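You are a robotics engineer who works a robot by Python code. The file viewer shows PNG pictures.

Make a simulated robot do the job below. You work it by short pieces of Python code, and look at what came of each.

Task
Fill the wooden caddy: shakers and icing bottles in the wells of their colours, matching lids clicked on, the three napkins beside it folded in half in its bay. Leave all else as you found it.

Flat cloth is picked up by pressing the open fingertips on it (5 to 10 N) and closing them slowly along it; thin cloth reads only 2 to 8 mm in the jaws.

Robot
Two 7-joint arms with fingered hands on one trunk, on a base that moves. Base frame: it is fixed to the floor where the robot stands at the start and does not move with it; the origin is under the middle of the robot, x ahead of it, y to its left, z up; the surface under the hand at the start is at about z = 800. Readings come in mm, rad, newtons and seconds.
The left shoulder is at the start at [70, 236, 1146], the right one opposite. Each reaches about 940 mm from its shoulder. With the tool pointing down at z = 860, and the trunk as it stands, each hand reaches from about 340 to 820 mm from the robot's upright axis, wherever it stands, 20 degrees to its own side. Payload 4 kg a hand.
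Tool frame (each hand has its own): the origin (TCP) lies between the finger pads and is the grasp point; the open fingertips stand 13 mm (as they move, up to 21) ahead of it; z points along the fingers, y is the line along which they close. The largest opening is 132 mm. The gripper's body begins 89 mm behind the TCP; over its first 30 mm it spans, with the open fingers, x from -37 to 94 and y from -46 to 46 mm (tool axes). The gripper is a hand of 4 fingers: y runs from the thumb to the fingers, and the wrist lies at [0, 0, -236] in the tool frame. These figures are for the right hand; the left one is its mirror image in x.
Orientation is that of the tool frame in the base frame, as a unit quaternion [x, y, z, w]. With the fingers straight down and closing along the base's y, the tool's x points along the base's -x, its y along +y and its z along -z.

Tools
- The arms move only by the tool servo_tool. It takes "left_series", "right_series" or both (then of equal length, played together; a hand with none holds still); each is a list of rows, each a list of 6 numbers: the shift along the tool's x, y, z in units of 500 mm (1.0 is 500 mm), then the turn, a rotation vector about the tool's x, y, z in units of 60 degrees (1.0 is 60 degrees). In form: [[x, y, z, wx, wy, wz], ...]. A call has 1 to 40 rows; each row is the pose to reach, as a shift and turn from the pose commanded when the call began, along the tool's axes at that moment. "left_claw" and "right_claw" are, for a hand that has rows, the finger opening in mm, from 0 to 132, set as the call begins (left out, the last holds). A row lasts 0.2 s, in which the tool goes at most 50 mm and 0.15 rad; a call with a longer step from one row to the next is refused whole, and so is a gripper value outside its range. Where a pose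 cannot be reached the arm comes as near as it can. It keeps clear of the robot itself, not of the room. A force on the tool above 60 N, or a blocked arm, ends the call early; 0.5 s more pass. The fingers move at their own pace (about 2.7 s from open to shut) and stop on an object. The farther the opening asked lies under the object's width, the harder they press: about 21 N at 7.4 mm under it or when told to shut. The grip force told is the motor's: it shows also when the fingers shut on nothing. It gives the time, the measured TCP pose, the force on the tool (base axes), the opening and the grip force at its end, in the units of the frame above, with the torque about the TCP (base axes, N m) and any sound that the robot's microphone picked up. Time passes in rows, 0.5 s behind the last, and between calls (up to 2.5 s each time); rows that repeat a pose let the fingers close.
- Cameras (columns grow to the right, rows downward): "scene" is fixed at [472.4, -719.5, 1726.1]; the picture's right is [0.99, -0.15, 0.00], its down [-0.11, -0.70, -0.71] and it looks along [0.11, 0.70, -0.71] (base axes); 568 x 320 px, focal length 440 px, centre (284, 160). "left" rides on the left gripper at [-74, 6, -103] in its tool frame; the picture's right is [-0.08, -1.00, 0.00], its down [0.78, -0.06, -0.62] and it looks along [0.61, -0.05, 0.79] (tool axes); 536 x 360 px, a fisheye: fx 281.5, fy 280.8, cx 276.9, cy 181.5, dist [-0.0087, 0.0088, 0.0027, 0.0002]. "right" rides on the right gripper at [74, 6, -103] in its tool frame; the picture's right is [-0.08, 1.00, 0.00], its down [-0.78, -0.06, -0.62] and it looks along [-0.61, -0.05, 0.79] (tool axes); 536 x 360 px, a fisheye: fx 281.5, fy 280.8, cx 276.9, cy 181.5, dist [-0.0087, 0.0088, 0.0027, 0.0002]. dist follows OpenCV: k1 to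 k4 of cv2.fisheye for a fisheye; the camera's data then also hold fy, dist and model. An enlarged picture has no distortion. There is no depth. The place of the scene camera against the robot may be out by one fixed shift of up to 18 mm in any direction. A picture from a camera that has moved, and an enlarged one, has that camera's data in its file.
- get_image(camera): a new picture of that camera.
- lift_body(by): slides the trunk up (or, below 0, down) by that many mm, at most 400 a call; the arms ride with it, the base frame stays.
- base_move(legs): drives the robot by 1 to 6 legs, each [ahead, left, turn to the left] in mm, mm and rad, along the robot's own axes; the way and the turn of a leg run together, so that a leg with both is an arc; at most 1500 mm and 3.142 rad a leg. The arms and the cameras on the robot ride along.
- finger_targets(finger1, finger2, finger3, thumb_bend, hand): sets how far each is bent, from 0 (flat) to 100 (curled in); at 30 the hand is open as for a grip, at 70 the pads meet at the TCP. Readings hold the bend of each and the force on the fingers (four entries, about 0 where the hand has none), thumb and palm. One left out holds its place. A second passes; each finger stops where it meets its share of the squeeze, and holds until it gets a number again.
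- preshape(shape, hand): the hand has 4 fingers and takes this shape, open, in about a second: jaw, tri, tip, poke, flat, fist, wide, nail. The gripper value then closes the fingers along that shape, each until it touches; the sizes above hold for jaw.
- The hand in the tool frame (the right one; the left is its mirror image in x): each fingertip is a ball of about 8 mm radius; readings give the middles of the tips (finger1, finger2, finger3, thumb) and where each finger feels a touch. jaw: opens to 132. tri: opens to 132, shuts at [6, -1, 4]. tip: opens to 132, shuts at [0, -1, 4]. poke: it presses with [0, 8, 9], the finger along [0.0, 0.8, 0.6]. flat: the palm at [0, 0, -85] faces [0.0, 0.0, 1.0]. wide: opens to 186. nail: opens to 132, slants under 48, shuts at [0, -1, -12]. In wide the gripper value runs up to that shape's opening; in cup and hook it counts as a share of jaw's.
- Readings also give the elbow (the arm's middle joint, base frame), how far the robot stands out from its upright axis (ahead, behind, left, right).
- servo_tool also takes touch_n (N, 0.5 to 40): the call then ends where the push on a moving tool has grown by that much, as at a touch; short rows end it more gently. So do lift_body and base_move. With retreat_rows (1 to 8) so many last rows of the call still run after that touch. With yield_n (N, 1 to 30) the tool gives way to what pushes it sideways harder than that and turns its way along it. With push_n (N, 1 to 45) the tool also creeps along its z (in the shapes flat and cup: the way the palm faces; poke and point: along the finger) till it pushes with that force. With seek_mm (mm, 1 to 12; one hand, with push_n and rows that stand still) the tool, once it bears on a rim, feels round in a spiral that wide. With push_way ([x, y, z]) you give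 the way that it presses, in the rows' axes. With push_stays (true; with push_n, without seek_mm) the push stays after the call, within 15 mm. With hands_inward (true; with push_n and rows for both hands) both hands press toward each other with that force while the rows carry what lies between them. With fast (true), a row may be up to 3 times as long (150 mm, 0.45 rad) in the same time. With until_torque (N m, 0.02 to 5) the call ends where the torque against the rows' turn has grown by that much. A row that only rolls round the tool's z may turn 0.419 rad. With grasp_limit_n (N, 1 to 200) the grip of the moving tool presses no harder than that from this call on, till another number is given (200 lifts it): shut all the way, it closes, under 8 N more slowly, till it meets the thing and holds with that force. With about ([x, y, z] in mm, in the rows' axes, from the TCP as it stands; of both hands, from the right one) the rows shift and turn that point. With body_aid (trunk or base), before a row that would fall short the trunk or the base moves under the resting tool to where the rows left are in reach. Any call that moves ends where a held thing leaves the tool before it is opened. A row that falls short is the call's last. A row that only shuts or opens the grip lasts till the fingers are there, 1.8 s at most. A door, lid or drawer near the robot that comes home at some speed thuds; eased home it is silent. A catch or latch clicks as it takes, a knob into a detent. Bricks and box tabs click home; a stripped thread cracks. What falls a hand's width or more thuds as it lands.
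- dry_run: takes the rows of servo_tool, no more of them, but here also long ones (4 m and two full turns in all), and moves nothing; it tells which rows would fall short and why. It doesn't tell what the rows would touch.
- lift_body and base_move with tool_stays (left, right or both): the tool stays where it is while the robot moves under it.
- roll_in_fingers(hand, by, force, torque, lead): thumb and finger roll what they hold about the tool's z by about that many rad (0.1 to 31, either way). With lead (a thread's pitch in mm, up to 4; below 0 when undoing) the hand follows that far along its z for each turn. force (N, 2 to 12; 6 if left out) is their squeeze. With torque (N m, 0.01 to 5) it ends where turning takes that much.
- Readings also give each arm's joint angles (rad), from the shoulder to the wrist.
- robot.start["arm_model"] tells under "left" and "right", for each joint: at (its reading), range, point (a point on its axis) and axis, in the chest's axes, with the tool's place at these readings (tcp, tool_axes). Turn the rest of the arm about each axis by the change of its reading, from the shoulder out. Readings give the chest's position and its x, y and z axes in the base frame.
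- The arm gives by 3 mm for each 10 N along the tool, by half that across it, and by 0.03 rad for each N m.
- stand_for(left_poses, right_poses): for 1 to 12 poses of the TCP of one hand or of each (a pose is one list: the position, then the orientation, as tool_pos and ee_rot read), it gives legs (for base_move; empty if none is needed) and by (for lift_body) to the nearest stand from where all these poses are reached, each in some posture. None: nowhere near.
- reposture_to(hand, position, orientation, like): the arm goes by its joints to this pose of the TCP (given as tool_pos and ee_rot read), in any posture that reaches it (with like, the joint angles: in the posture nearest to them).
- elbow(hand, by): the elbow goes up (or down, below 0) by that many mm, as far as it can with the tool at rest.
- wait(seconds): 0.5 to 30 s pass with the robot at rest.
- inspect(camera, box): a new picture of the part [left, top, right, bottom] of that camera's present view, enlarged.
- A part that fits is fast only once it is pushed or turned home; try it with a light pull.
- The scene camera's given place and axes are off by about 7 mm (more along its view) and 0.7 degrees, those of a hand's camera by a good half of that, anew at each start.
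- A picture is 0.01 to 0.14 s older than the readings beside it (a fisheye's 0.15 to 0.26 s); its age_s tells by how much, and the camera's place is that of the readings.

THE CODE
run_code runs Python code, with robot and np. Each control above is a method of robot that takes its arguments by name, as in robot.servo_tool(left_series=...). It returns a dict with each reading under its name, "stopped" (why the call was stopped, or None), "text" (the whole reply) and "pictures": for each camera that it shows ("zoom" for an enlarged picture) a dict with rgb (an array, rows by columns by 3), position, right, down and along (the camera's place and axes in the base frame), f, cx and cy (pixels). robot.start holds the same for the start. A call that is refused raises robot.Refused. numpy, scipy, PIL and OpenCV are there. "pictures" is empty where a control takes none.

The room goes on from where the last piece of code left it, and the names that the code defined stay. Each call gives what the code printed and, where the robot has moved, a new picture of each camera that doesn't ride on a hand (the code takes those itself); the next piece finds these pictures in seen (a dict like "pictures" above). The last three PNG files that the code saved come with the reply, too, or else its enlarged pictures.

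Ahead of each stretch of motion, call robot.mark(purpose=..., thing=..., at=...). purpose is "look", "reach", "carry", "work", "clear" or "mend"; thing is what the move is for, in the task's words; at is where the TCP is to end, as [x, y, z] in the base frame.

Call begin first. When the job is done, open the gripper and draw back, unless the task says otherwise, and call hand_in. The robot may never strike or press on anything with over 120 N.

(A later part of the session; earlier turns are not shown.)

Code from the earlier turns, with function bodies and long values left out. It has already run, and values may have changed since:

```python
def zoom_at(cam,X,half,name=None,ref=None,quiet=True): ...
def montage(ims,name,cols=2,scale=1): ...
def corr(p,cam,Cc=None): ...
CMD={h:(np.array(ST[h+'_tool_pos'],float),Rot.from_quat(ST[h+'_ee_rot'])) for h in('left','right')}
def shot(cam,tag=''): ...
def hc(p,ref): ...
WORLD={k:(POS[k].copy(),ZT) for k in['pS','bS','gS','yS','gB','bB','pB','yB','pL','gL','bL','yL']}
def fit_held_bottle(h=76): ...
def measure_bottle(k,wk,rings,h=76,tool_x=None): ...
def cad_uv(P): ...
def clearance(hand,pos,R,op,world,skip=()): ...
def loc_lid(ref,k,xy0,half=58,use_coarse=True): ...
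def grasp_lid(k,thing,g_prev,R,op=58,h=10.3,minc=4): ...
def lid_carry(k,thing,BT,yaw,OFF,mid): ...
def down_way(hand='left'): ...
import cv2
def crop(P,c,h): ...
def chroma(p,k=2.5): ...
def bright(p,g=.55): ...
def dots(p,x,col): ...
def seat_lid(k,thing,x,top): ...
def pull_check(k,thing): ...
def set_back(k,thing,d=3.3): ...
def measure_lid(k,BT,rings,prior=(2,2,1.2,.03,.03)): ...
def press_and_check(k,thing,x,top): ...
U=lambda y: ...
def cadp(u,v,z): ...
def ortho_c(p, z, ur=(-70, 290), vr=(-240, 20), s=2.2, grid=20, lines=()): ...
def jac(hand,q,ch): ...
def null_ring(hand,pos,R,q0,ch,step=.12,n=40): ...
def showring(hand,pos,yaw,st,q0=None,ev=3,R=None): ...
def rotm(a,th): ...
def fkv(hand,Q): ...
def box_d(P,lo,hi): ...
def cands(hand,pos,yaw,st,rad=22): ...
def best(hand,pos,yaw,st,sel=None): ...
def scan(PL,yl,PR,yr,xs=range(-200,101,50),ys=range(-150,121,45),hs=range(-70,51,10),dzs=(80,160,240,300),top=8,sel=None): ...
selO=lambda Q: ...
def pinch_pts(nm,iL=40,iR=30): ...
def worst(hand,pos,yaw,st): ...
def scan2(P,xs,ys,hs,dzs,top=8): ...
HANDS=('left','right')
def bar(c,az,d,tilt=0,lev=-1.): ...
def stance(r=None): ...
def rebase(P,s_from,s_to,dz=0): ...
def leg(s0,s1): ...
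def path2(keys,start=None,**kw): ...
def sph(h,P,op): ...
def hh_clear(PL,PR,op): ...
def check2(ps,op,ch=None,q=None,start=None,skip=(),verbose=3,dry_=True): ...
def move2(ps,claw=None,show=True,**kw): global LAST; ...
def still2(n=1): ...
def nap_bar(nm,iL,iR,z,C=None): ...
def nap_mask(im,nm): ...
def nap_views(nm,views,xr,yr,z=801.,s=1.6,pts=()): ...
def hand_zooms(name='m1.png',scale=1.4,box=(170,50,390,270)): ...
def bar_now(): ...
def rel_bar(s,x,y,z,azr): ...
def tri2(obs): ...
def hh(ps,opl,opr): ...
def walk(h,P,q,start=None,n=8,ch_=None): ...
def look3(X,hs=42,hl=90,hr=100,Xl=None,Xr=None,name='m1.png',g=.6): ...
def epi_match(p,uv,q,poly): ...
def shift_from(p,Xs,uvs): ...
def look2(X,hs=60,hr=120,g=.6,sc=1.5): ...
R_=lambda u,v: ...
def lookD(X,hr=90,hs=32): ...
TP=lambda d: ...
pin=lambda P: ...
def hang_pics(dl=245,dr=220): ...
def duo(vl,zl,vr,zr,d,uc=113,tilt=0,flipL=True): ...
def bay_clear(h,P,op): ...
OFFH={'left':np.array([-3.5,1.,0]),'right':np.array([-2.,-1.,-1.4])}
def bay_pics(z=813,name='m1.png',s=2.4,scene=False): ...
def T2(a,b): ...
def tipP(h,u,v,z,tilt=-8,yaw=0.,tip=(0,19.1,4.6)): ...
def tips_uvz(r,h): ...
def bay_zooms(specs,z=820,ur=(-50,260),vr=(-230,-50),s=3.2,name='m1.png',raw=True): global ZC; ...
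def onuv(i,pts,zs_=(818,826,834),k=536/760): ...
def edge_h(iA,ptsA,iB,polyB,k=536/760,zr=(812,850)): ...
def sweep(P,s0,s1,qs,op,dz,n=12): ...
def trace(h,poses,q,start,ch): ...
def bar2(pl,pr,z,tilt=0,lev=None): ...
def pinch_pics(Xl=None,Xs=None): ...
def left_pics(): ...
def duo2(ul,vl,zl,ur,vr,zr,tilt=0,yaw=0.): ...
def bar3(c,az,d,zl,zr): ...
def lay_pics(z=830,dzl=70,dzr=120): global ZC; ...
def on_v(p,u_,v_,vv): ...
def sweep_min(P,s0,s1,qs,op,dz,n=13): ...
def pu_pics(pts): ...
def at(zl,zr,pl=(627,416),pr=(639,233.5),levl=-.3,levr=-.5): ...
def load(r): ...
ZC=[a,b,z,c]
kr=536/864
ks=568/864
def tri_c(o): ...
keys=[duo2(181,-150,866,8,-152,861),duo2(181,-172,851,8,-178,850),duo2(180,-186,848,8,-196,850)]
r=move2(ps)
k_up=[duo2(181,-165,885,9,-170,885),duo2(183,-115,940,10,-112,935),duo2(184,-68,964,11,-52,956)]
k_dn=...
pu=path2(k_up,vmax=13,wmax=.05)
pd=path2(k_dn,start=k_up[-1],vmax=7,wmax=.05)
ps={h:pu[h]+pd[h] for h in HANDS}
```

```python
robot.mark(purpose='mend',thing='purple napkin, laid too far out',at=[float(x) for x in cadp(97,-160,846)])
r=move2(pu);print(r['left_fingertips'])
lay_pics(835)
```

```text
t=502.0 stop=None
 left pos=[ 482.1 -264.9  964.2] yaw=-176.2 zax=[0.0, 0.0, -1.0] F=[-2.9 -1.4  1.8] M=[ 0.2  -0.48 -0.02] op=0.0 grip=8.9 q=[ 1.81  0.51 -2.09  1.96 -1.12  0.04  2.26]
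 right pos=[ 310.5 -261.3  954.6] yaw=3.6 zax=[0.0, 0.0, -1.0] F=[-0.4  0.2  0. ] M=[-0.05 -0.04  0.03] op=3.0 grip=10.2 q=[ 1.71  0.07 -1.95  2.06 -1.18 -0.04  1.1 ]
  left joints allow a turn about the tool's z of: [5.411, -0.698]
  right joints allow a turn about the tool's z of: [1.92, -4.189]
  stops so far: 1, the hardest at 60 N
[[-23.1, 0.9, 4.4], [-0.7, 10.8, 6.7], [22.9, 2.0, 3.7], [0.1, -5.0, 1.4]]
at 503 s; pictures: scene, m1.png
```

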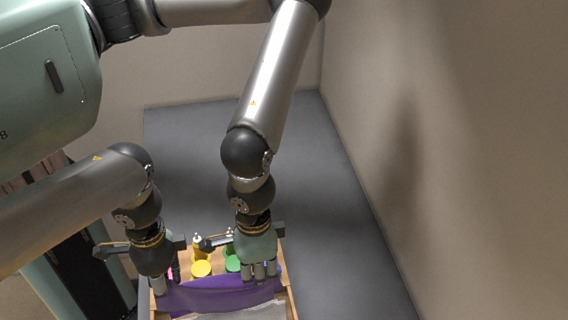

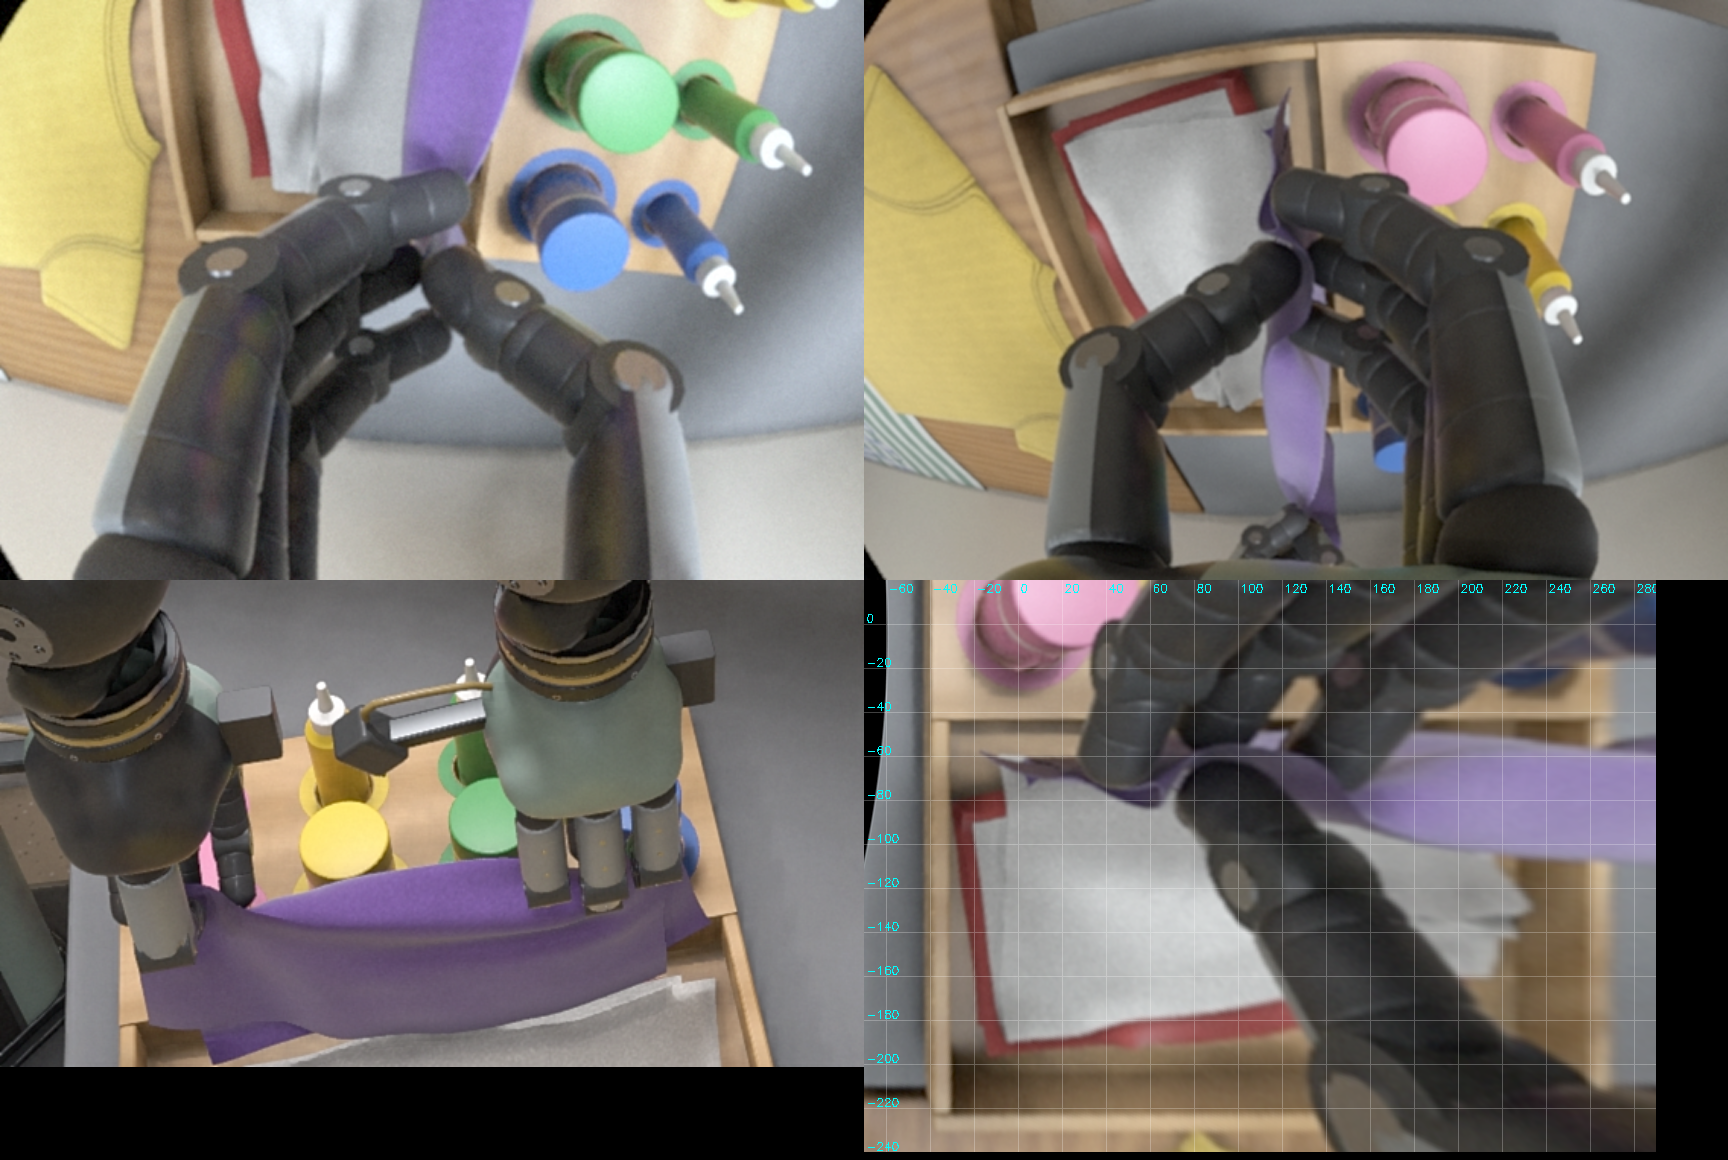

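```python
print('outer right',tri_c([(ZC[1],((1290-864)*kr,88*kr)),(ZC[2],(149*ks,(1022-580)*ks))]))
print('inner right',tri_c([(ZC[1],((1263-864)*kr,131*kr)),(ZC[2],(213*ks,(1063-580)*ks))]))
print('inner left',tri_c([(ZC[1],((1332-864)*kr,432*kr)),(ZC[2],(708*ks,(925-580)*ks))]))
for vv in (-62,-70,-78): print(vv,'outer left',on_v(ZC[2],664*ks,(972-580)*ks,vv),'mid',on_v(ZC[2],430*ks,(1038-580)*ks,vv))
W=shot('right');S=shot('scene')
b=hc(zoom_at('right',cadp(0,-65,850),45,None,W),W);z=corr(zoom_at('scene',cadp(30,-62,855),18,None,S),'scene')
montage([cv2.resize(bright(b,.7)['rgb'],(640,640)),cv2.resize(bright(z,.7)['rgb'],(1136,640))],'m3.png',cols=2)
```

```text
outer right (array([-23., -57.]), np.float64(863.0), [0.6, 0.6])
inner right (array([  2., -73.]), np.float64(844.0), [0.2, 0.2])
inner left (array([242., -52.]), np.float64(851.0), [1.5, 1.5])
-62 outer left (np.float64(218.0), np.float64(829.0)) mid (np.float64(101.0), np.float64(806.0))
-70 outer left (np.float64(217.0), np.float64(844.0)) mid (np.float64(101.0), np.float64(822.0))
-78 outer left (np.float64(215.0), np.float64(860.0)) mid (np.float64(102.0), np.float64(838.0))
at 503 s; pictures: none, as the robot has not moved
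```

```python
k_dn=[duo2(184,-71,946,11,-52,940),duo2(183,-80,933,11,-59,927),duo2(182,-91,920,11,-61,911),duo2(182,-112,897,11,-83,888)]
pd=path2(k_dn,vmax=7,wmax=.05);check2(pd,3,skip=('caddy',),verbose=0)
robot.mark(purpose='carry',thing='purple napkin',at=[float(x) for x in cadp(97,-156,846)])
r=move2(pd);print(r['left_fingertips'])
lay_pics(830)
```

```text
left ik err 0.0 elbow-wall 219 joint margin [1.17 0.76 0.43 0.58 0.35 1.96 0.76] clear (np.float64(54.25052283024486), 'gL')
right ik err 0.0 elbow-wall 652 joint margin [1.26 0.46 0.48 0.47 0.3  1.87 1.92] clear (np.float64(16.889889515861608), 'pL')
rows 14 hand-hand 16.5
dry: every row is in reach
t=506.0 stop=None
 left pos=[ 483.2 -309.3  897. ] yaw=-176.2 zax=[0.0, -0.002, -1.0] F=[-2.9 -1.1  1.9] M=[ 0.15 -0.48 -0.02] op=0.0 grip=9.6 q=[ 1.67  0.36 -2.14  1.71 -1.03  0.01  2.19]
 right pos=[ 311.9 -292.5  886.2] yaw=3.6 zax=[-0.002, -0.0, -1.0] F=[-0.5  0.6  0.5] M=[-0.13 -0.05  0.03] op=3.0 grip=10.3 q=[ 1.6   0.09 -2.09  1.93 -1.07 -0.15  0.94]
  left joints allow a turn about the tool's z of: [5.411, -0.873]
  right joints allow a turn about the tool's z of: [2.094, -4.189]
  stops so far: 1, the hardest at 60 N
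[[-23.1, 0.9, 4.4], [-0.7, 10.8, 6.7], [22.9, 2.0, 3.7], [0.1, -5.0, 1.4]]
at 506 s; pictures: scene, m1.png
```

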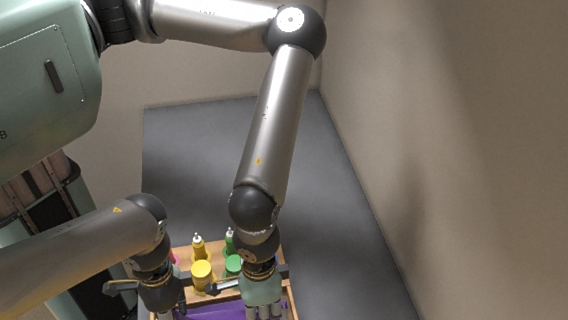

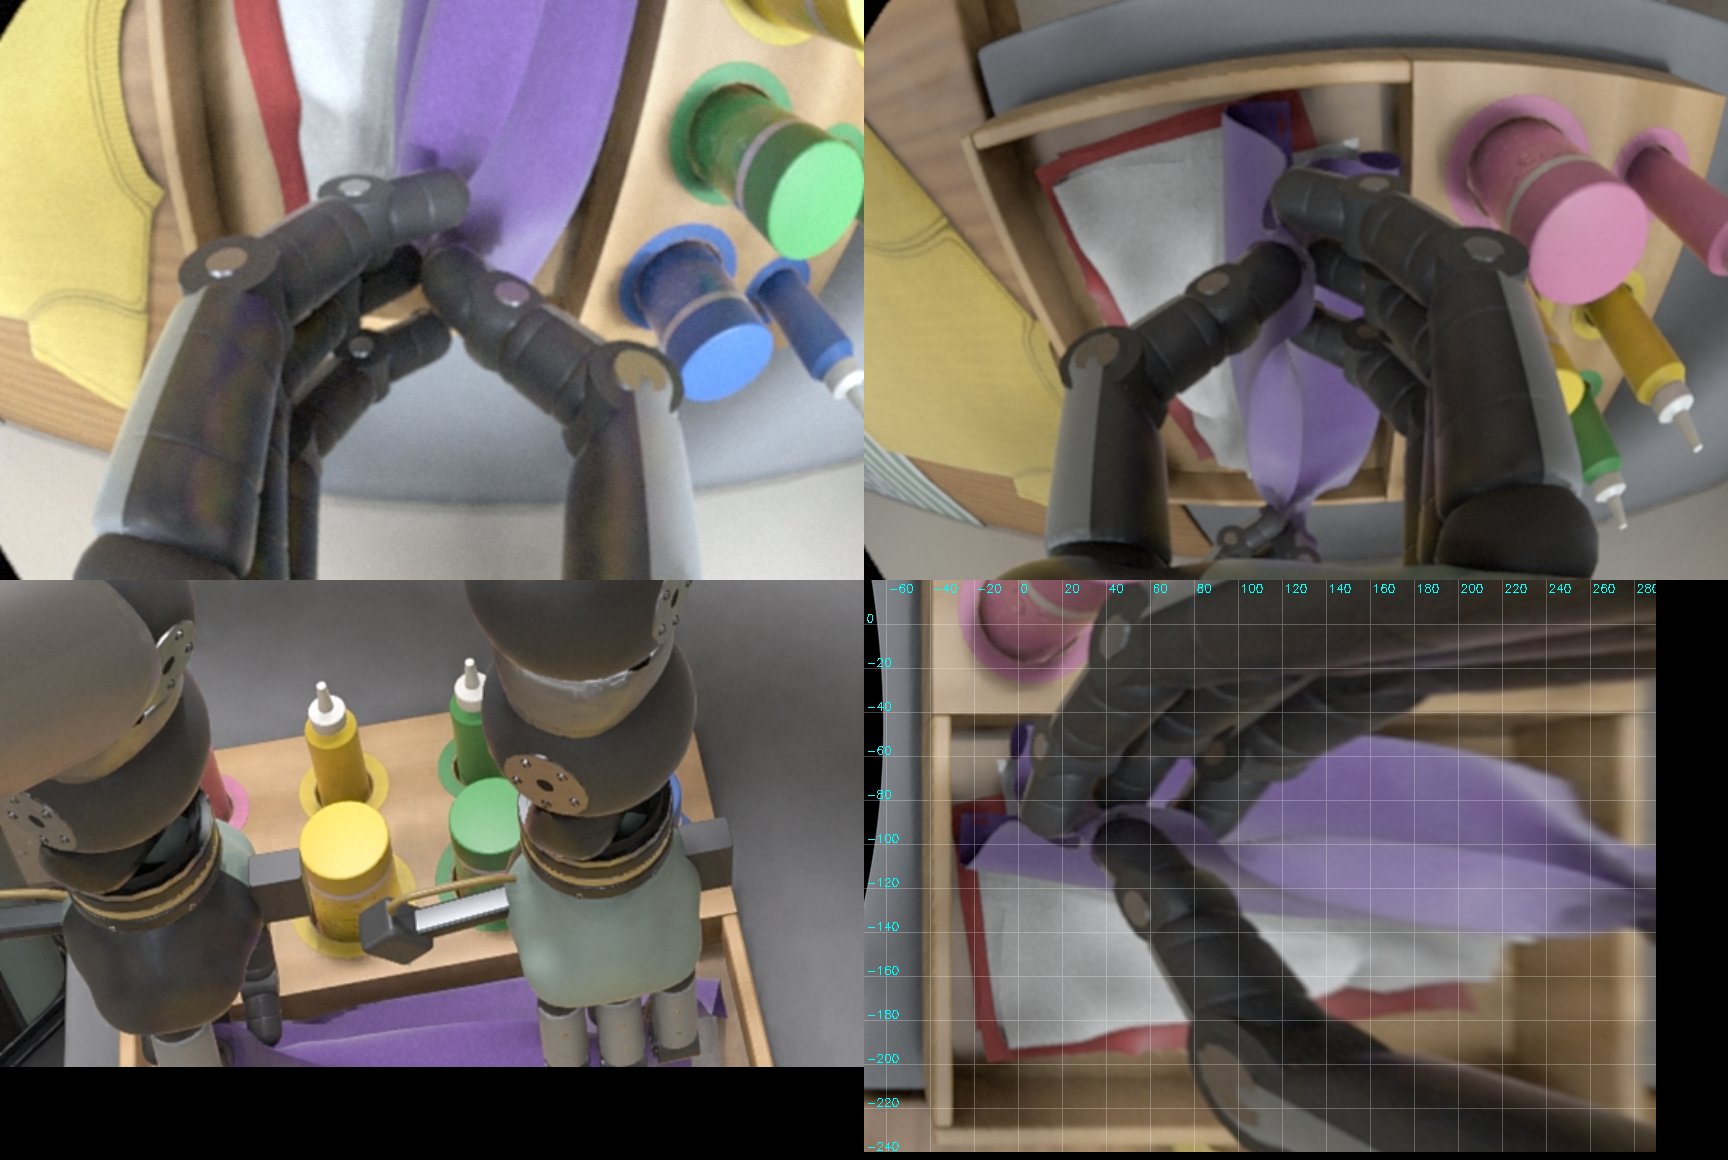

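```python
bay_pics(835)
```

```text
at 506 s; pictures: m1.png
```

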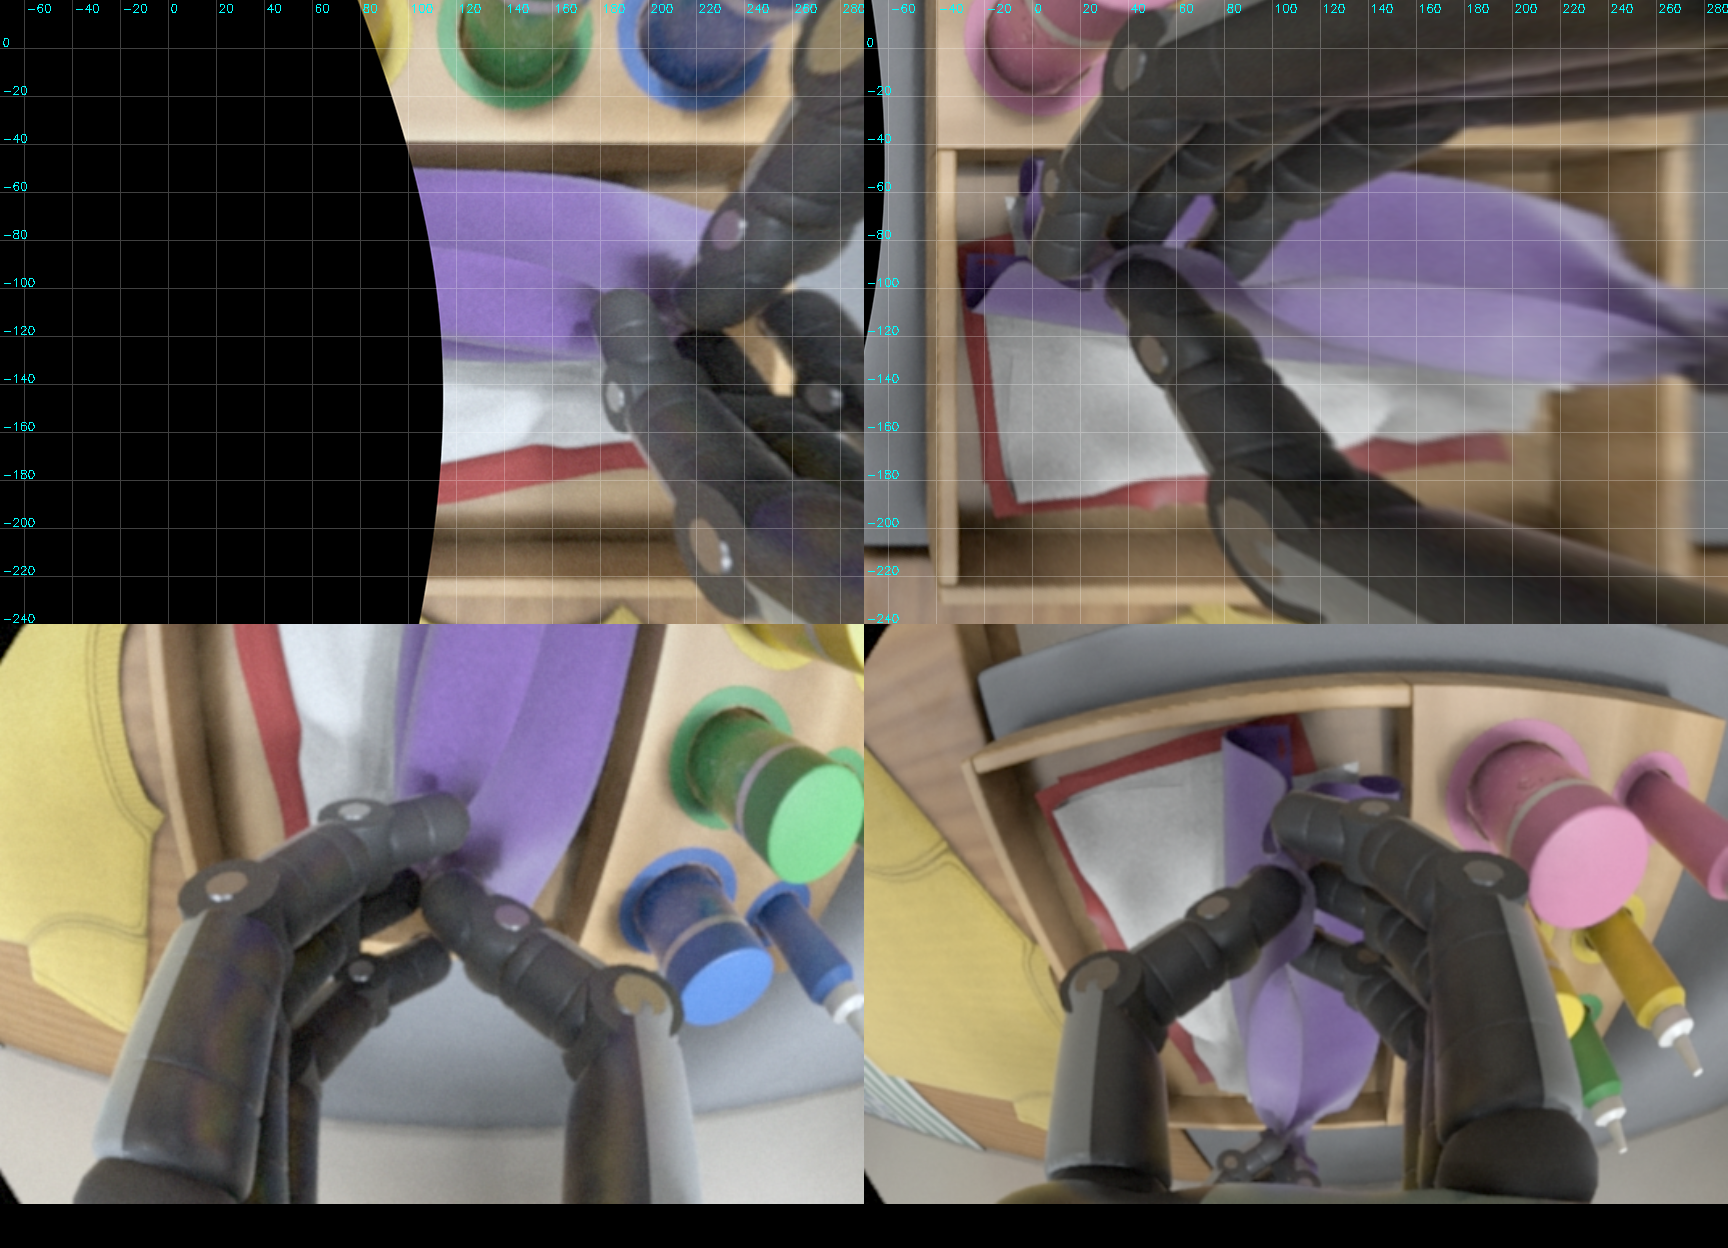

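```python
bay_zooms([('right',(200,30,360,140)),('right',(200,230,340,330)),('left',(220,60,400,190)),('left',(220,0,420,120))])
print(CMD, OFFH)
```

```text
{'left': (array([ 482.58, -308.81,  897.  ]), Rotation.from_matrix(array([[ 1.  ,  0.06, -0.  ],
                            [ 0.06, -1.  ,  0.  ],
                            [ 0.  , -0.  , -1.  ]]))), 'right': (array([ 311.62, -292.39,  886.6 ]), Rotation.from_matrix(array([[-1.  , -0.06,  0.  ],
                            [-0.06,  1.  ,  0.  ],
                            [-0.  ,  0.  , -1.  ]])))} {'left': array([-3.5,  1. ,  0. ]), 'right': array([-2. , -1. , -1.4])}
at 506 s; pictures: m1.png
```

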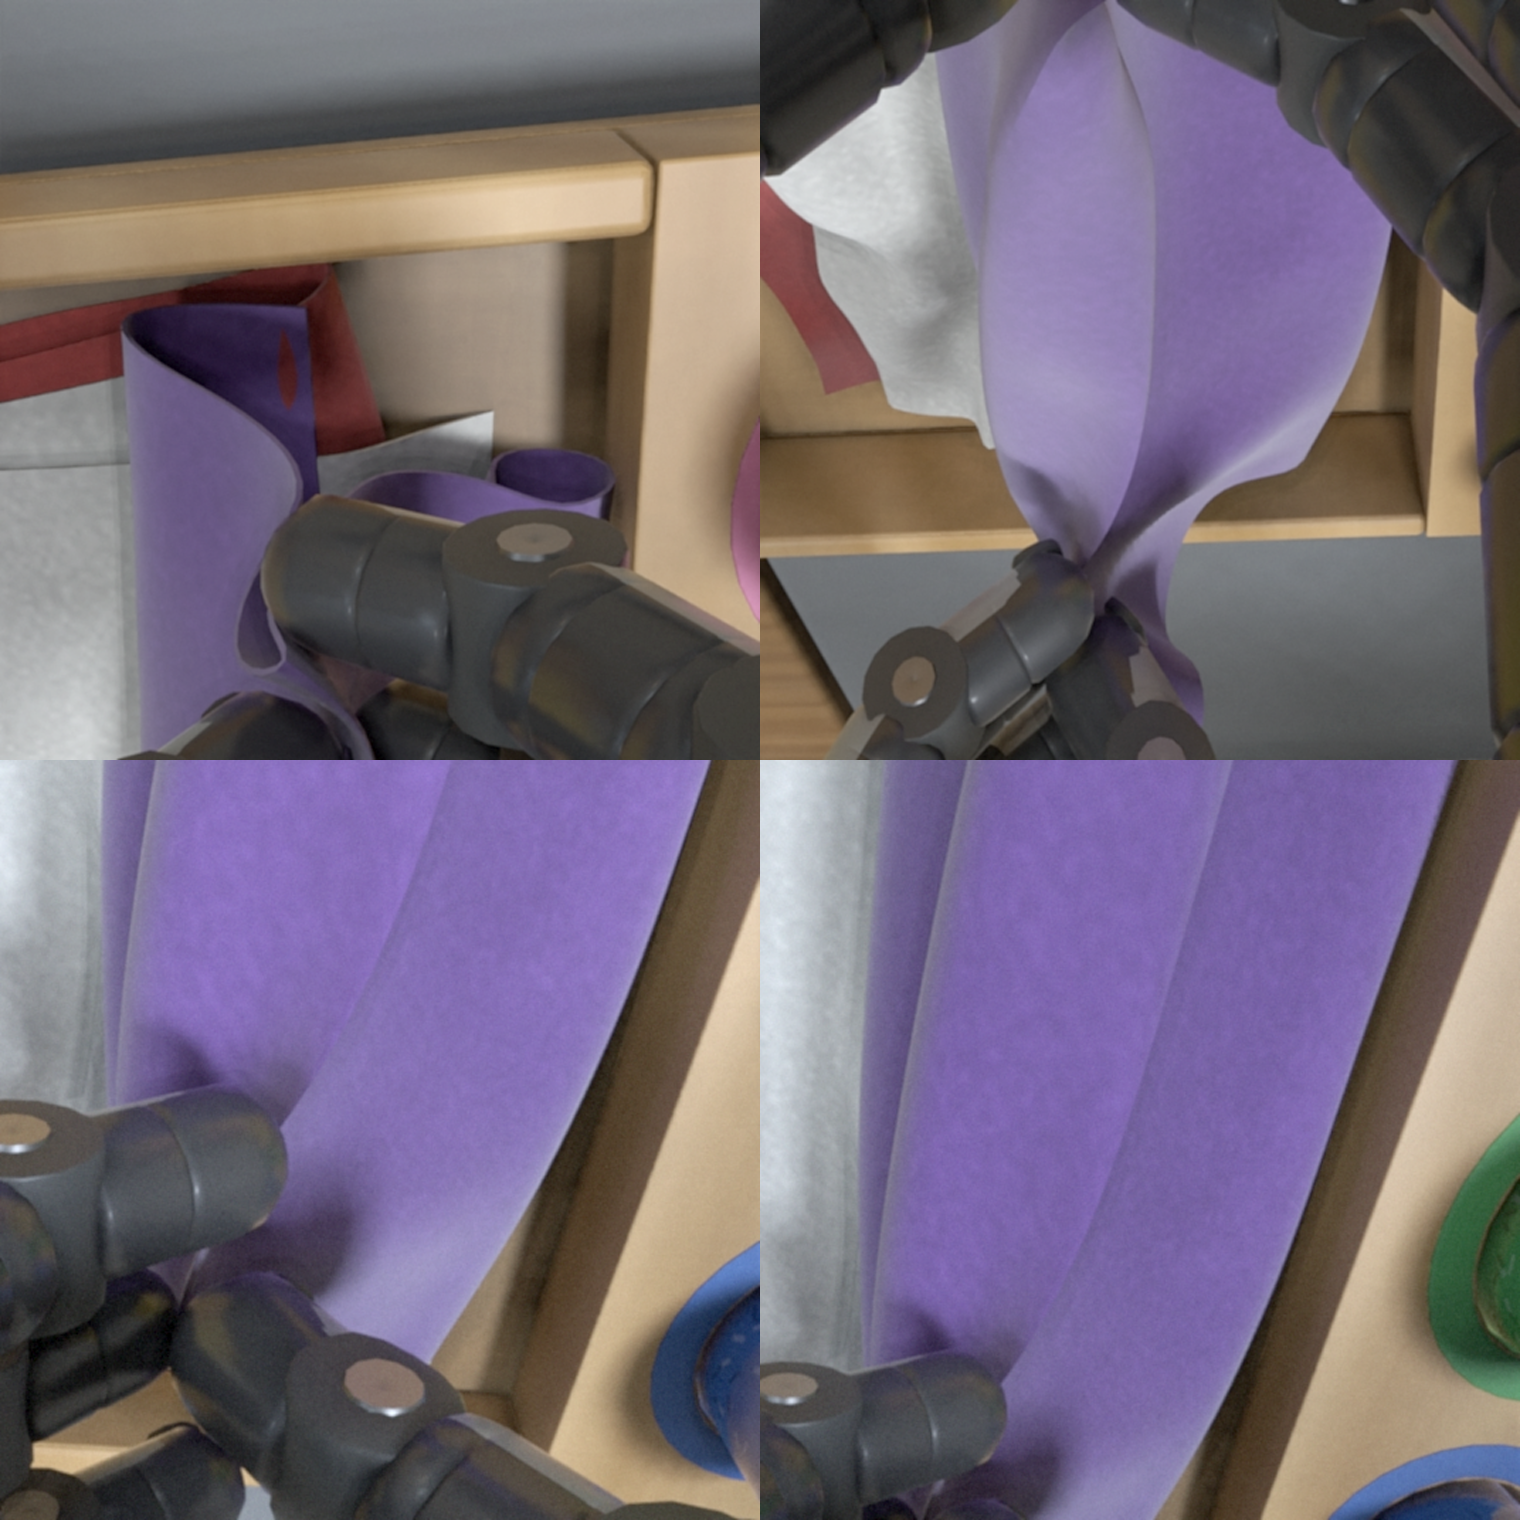

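```python
keys=[duo2(181.5,-136,877, 10.5,-121,871),duo2(181,-161,850, 10,-160,849)]
ps=path2(keys,vmax=14)
print([ (bay_clear('left',a,2),bay_clear('right',b,4)) for a,b in zip(ps['left'],ps['right'])])
check2(ps,3,skip=('caddy',),verbose=0)
for v in (-165,-170,-175):
    k=duo2(181,v,847,10,v,846);print(v,[[bay_clear(h,k[h],op) for op in (3,14,20)] for h in HANDS])
```

```text
[(np.float64(57.1), np.float64(36.4)), (np.float64(52.8), np.float64(32.0)), (np.float64(48.7), np.float64(27.5)), (np.float64(44.9), np.float64(23.1)), (np.float64(41.6), np.float64(18.9)), (np.float64(34.1), np.float64(15.4)), (np.float64(27.9), np.float64(13.4)), (np.float64(24.8), np.float64(12.9))]
left ik err 0.1 elbow-wall 242 joint margin [1.31 0.61 0.4  0.84 0.44 1.94 0.83] clear (np.float64(54.19262213387091), 'gL')
right ik err 0.1 elbow-wall 665 joint margin [1.37 0.51 0.38 0.6  0.4  1.87 2.09] clear (np.float64(23.111198606205626), 'pL')
rows 8 hand-hand 11.3
dry: every row is in reach
-165 [[np.float64(21.8), np.float64(19.3), np.float64(18.0)], [np.float64(12.8), np.float64(12.8), np.float64(12.8)]]
-170 [[np.float64(18.3), np.float64(15.9), np.float64(14.2)], [np.float64(12.8), np.float64(12.8), np.float64(12.8)]]
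-175 [[np.float64(15.1), np.float64(12.2), np.float64(10.7)], [np.float64(12.8), np.float64(12.8), np.float64(12.4)]]
at 506 s; pictures: scene
```

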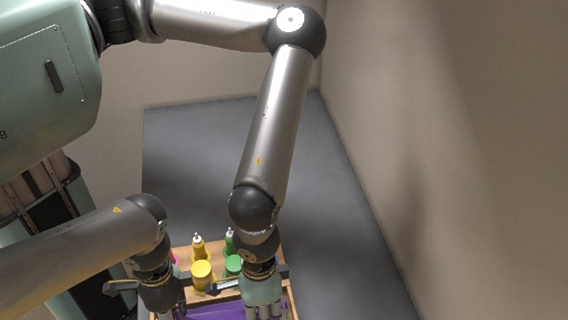

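```python
robot.mark(purpose='work',thing='purple napkin',at=[round(float(x)) for x in keys[-1]['right'][0]])
r=move2(ps)
bay_pics(830)
```

```text
t=508.6 stop=None
 left pos=[ 485.7 -358.4  849.9] yaw=-176.2 zax=[0.0, -0.002, -1.0] F=[-2.9 -1.2  1.6] M=[ 0.18 -0.46 -0.03] op=0.0 grip=8.7 q=[ 1.56  0.21 -2.17  1.44 -0.97  0.06  2.11]
 right pos=[ 315.4 -369.6  847.1] yaw=3.6 zax=[-0.002, -0.0, -1.0] F=[-0.4  0.6  0.2] M=[-0.12 -0.02  0.04] op=3.0 grip=10.4 q=[ 1.58  0.21 -2.19  1.8  -0.97 -0.13  0.69]
  left joints allow a turn about the tool's z of: [5.236, -1.047]
  right joints allow a turn about the tool's z of: [2.443, -3.84]
  stops so far: 1, the hardest at 60 N
at 509 s; pictures: scene, m1.png
```

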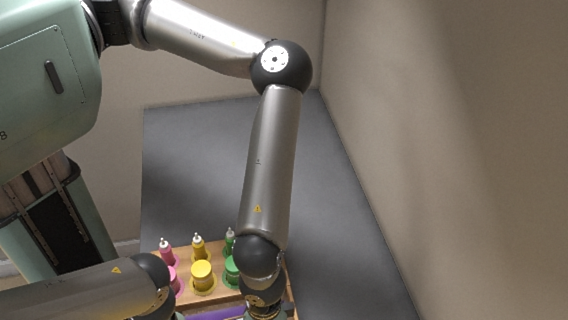

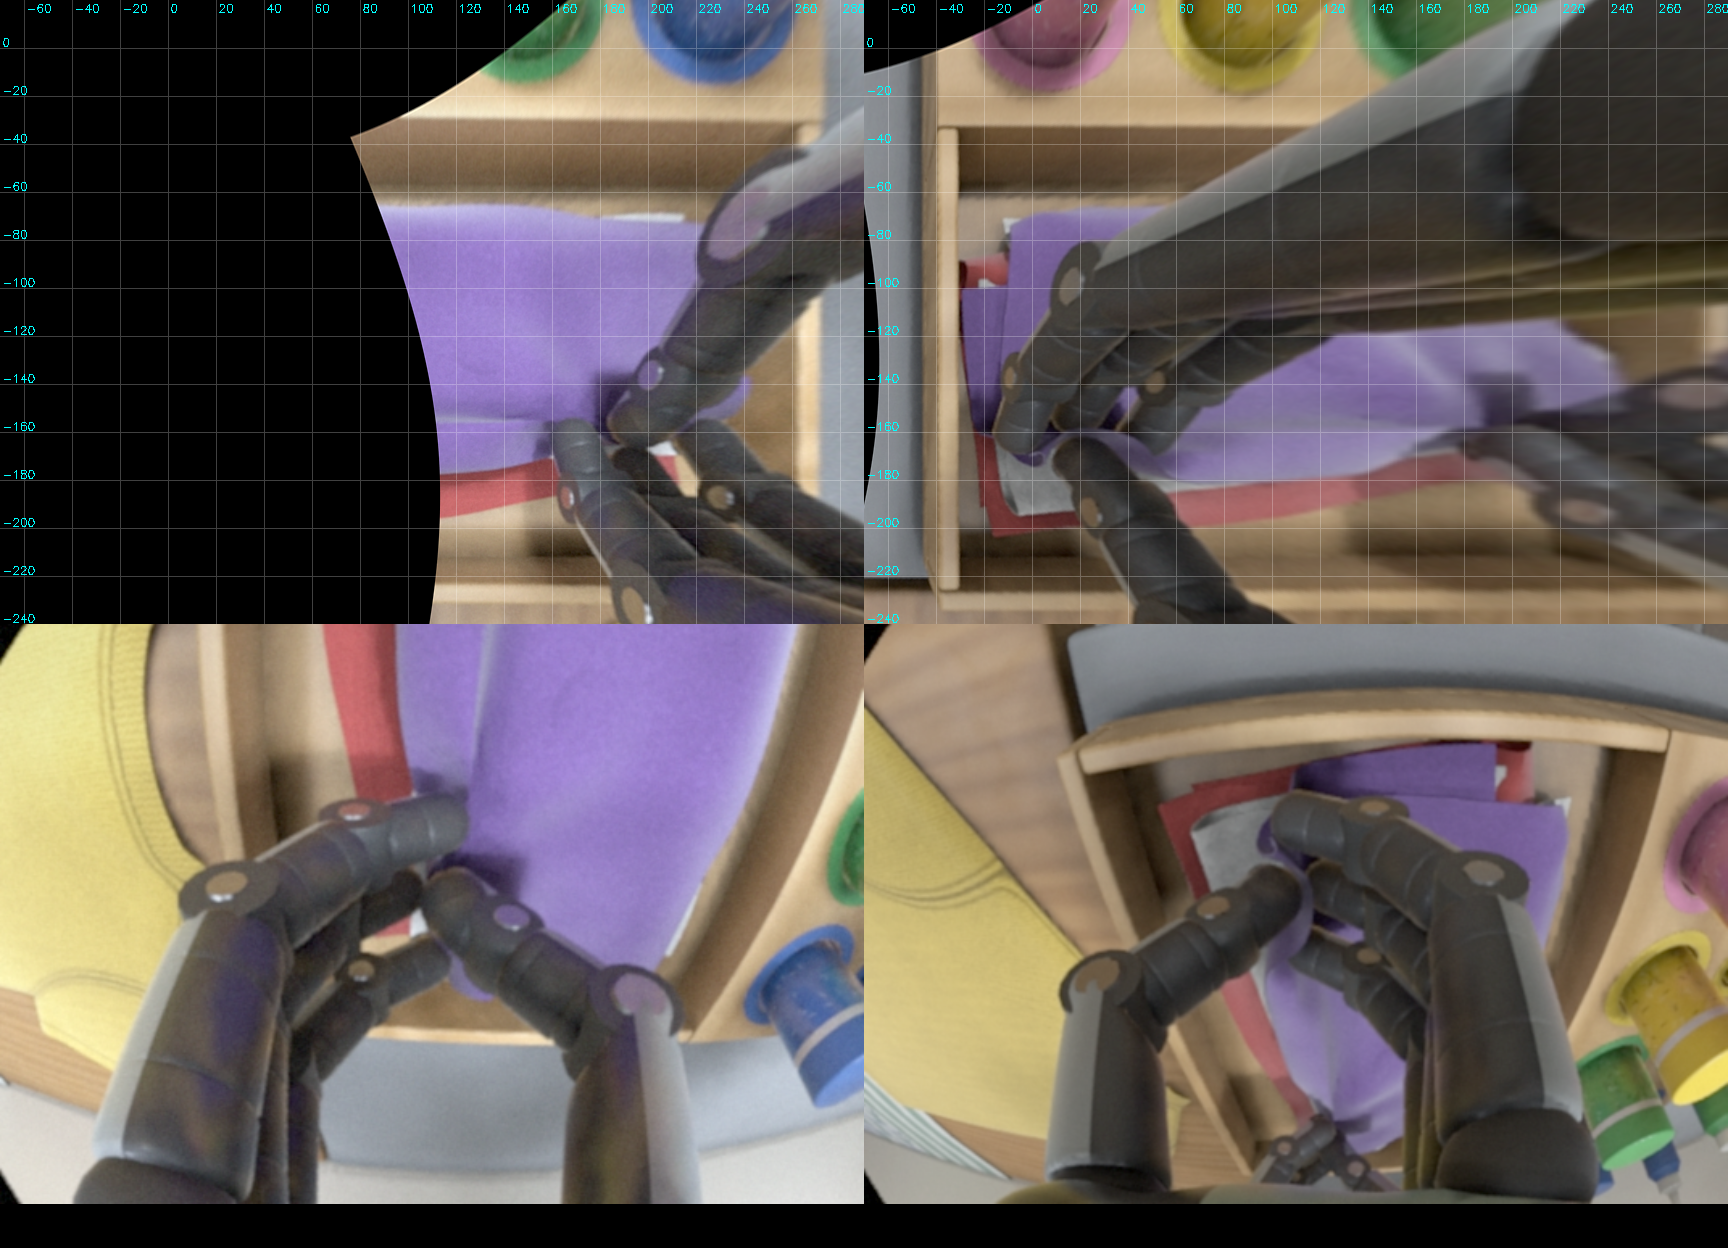

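```python
bay_zooms([('right',(330,50,470,170)),('right',(200,70,340,190)),('left',(380,0,520,130)),('left',(360,120,480,240))])
```

```text
at 509 s; pictures: m1.png
```

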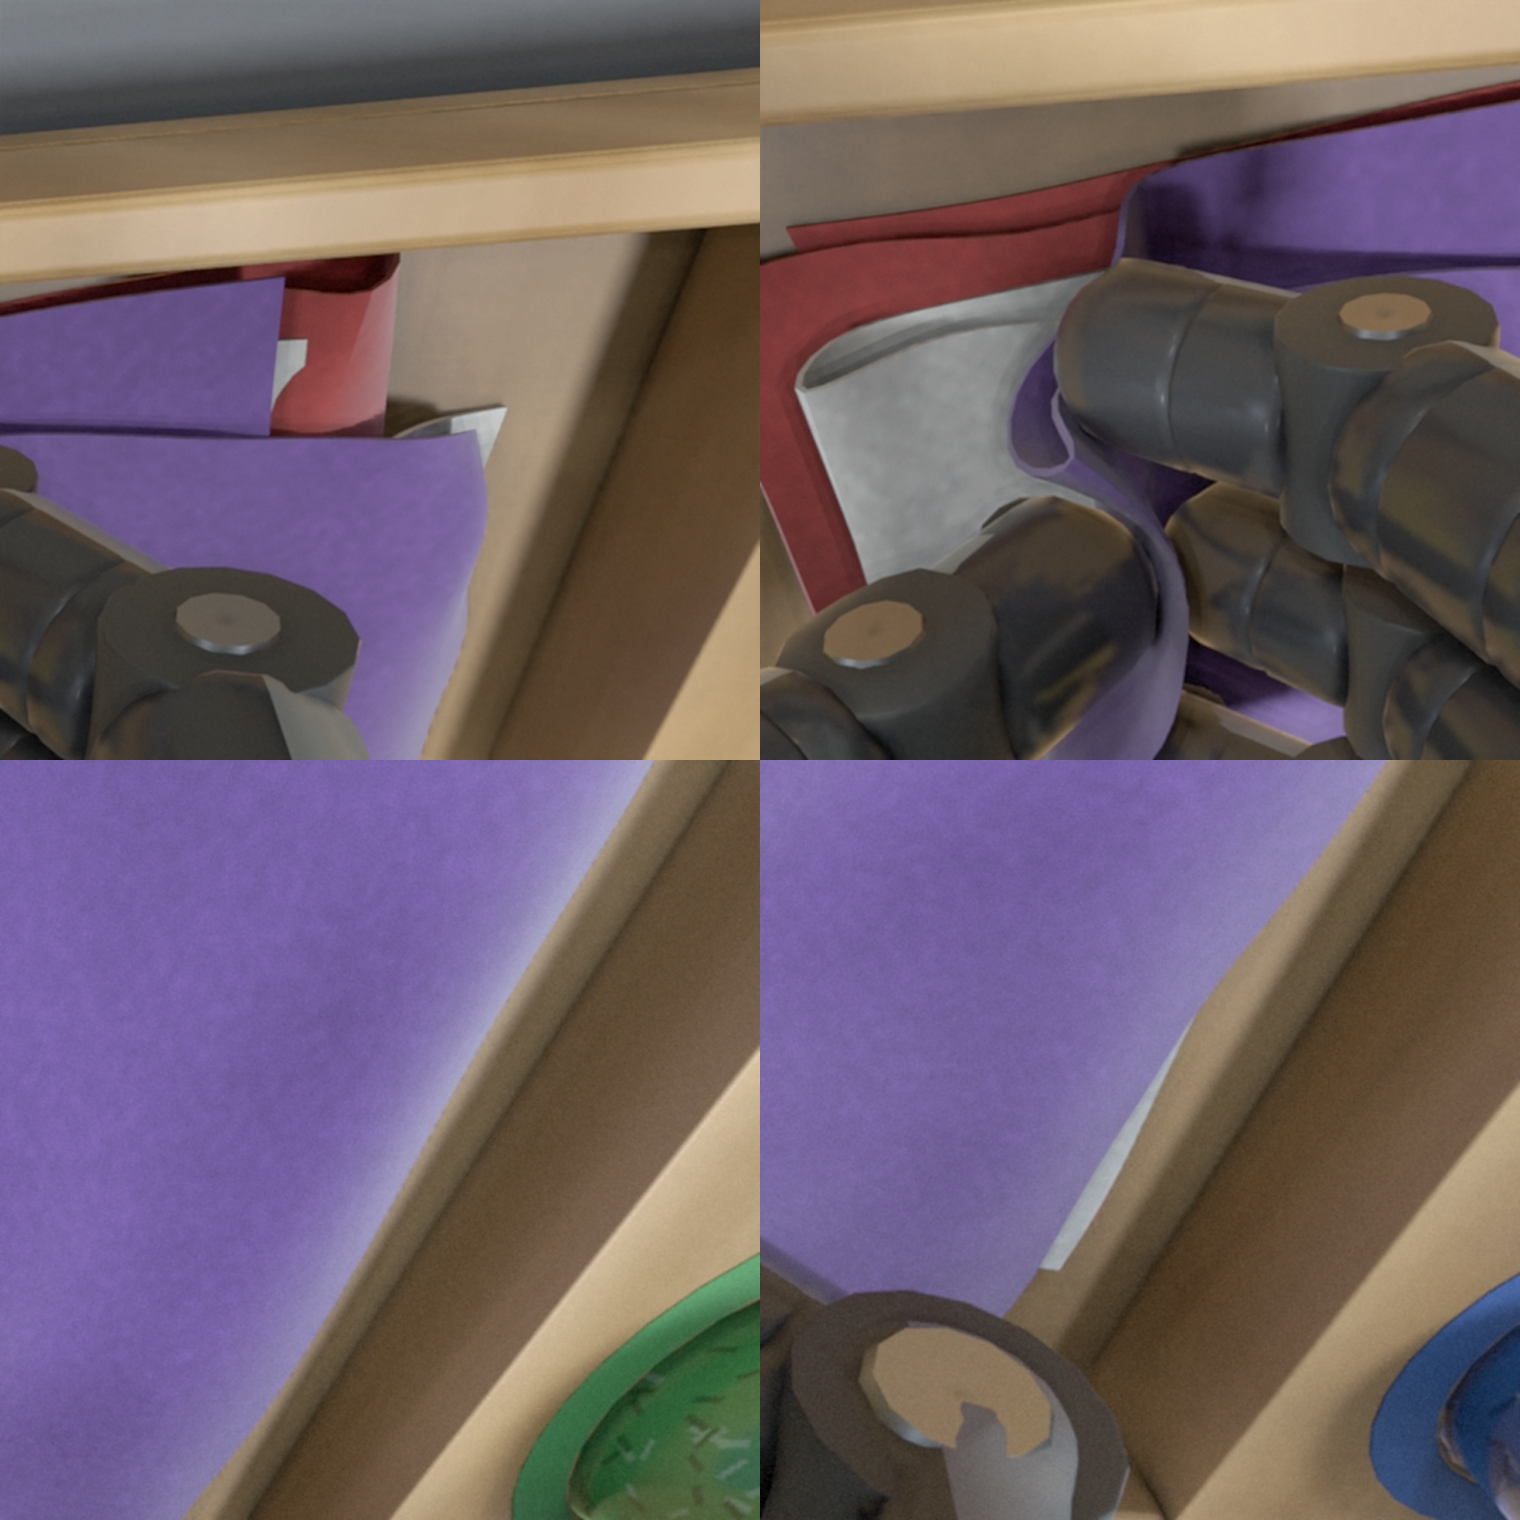

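```python
onuv(0,[(285,278),(475,432),(487,510),(467,640),(506,407),(306,340),(400,255),(240,265),(385,430),(0,432)],zs_=(816,822,828,834))
onuv(1,[(30,228),(40,390),(360,260),(250,440)],zs_=(816,822,828,834))
bay_zooms([('right',(370,60,440,125)),('right',(390,100,460,165)),('right',(380,140,460,220)),('right',(230,240,350,340))])
```

```text
816 [(-25, -95), (-3, -65), (9, -60), (32, -56), (-6, -62), (-17, -91), (-26, -81), (-27, -101), (-4, -77), (-8, -129)]
   822 [(-27, -97), (-5, -69), (6, -64), (27, -60), (-8, -66), (-19, -93), (-28, -84), (-28, -103), (-7, -81), (-10, -130)]
   828 [(-28, -100), (-8, -73), (3, -68), (23, -64), (-11, -70), (-21, -96), (-30, -87), (-30, -105), (-9, -84), (-13, -131)]
   834 [(-30, -102), (-11, -76), (0, -72), (19, -68), (-14, -74), (-23, -98), (-32, -90), (-32, -107), (-12, -87), (-15, -132)]
   816 [(-17, -196), (1, -199), (-11, -163), (9, -177)]
   822 [(-19, -194), (-2, -197), (-13, -162), (6, -176)]
   828 [(-21, -192), (-5, -195), (-16, -162), (3, -175)]
   834 [(-23, -190), (-7, -193), (-18, -161), (-1, -174)]
at 509 s; pictures: m1.png
```

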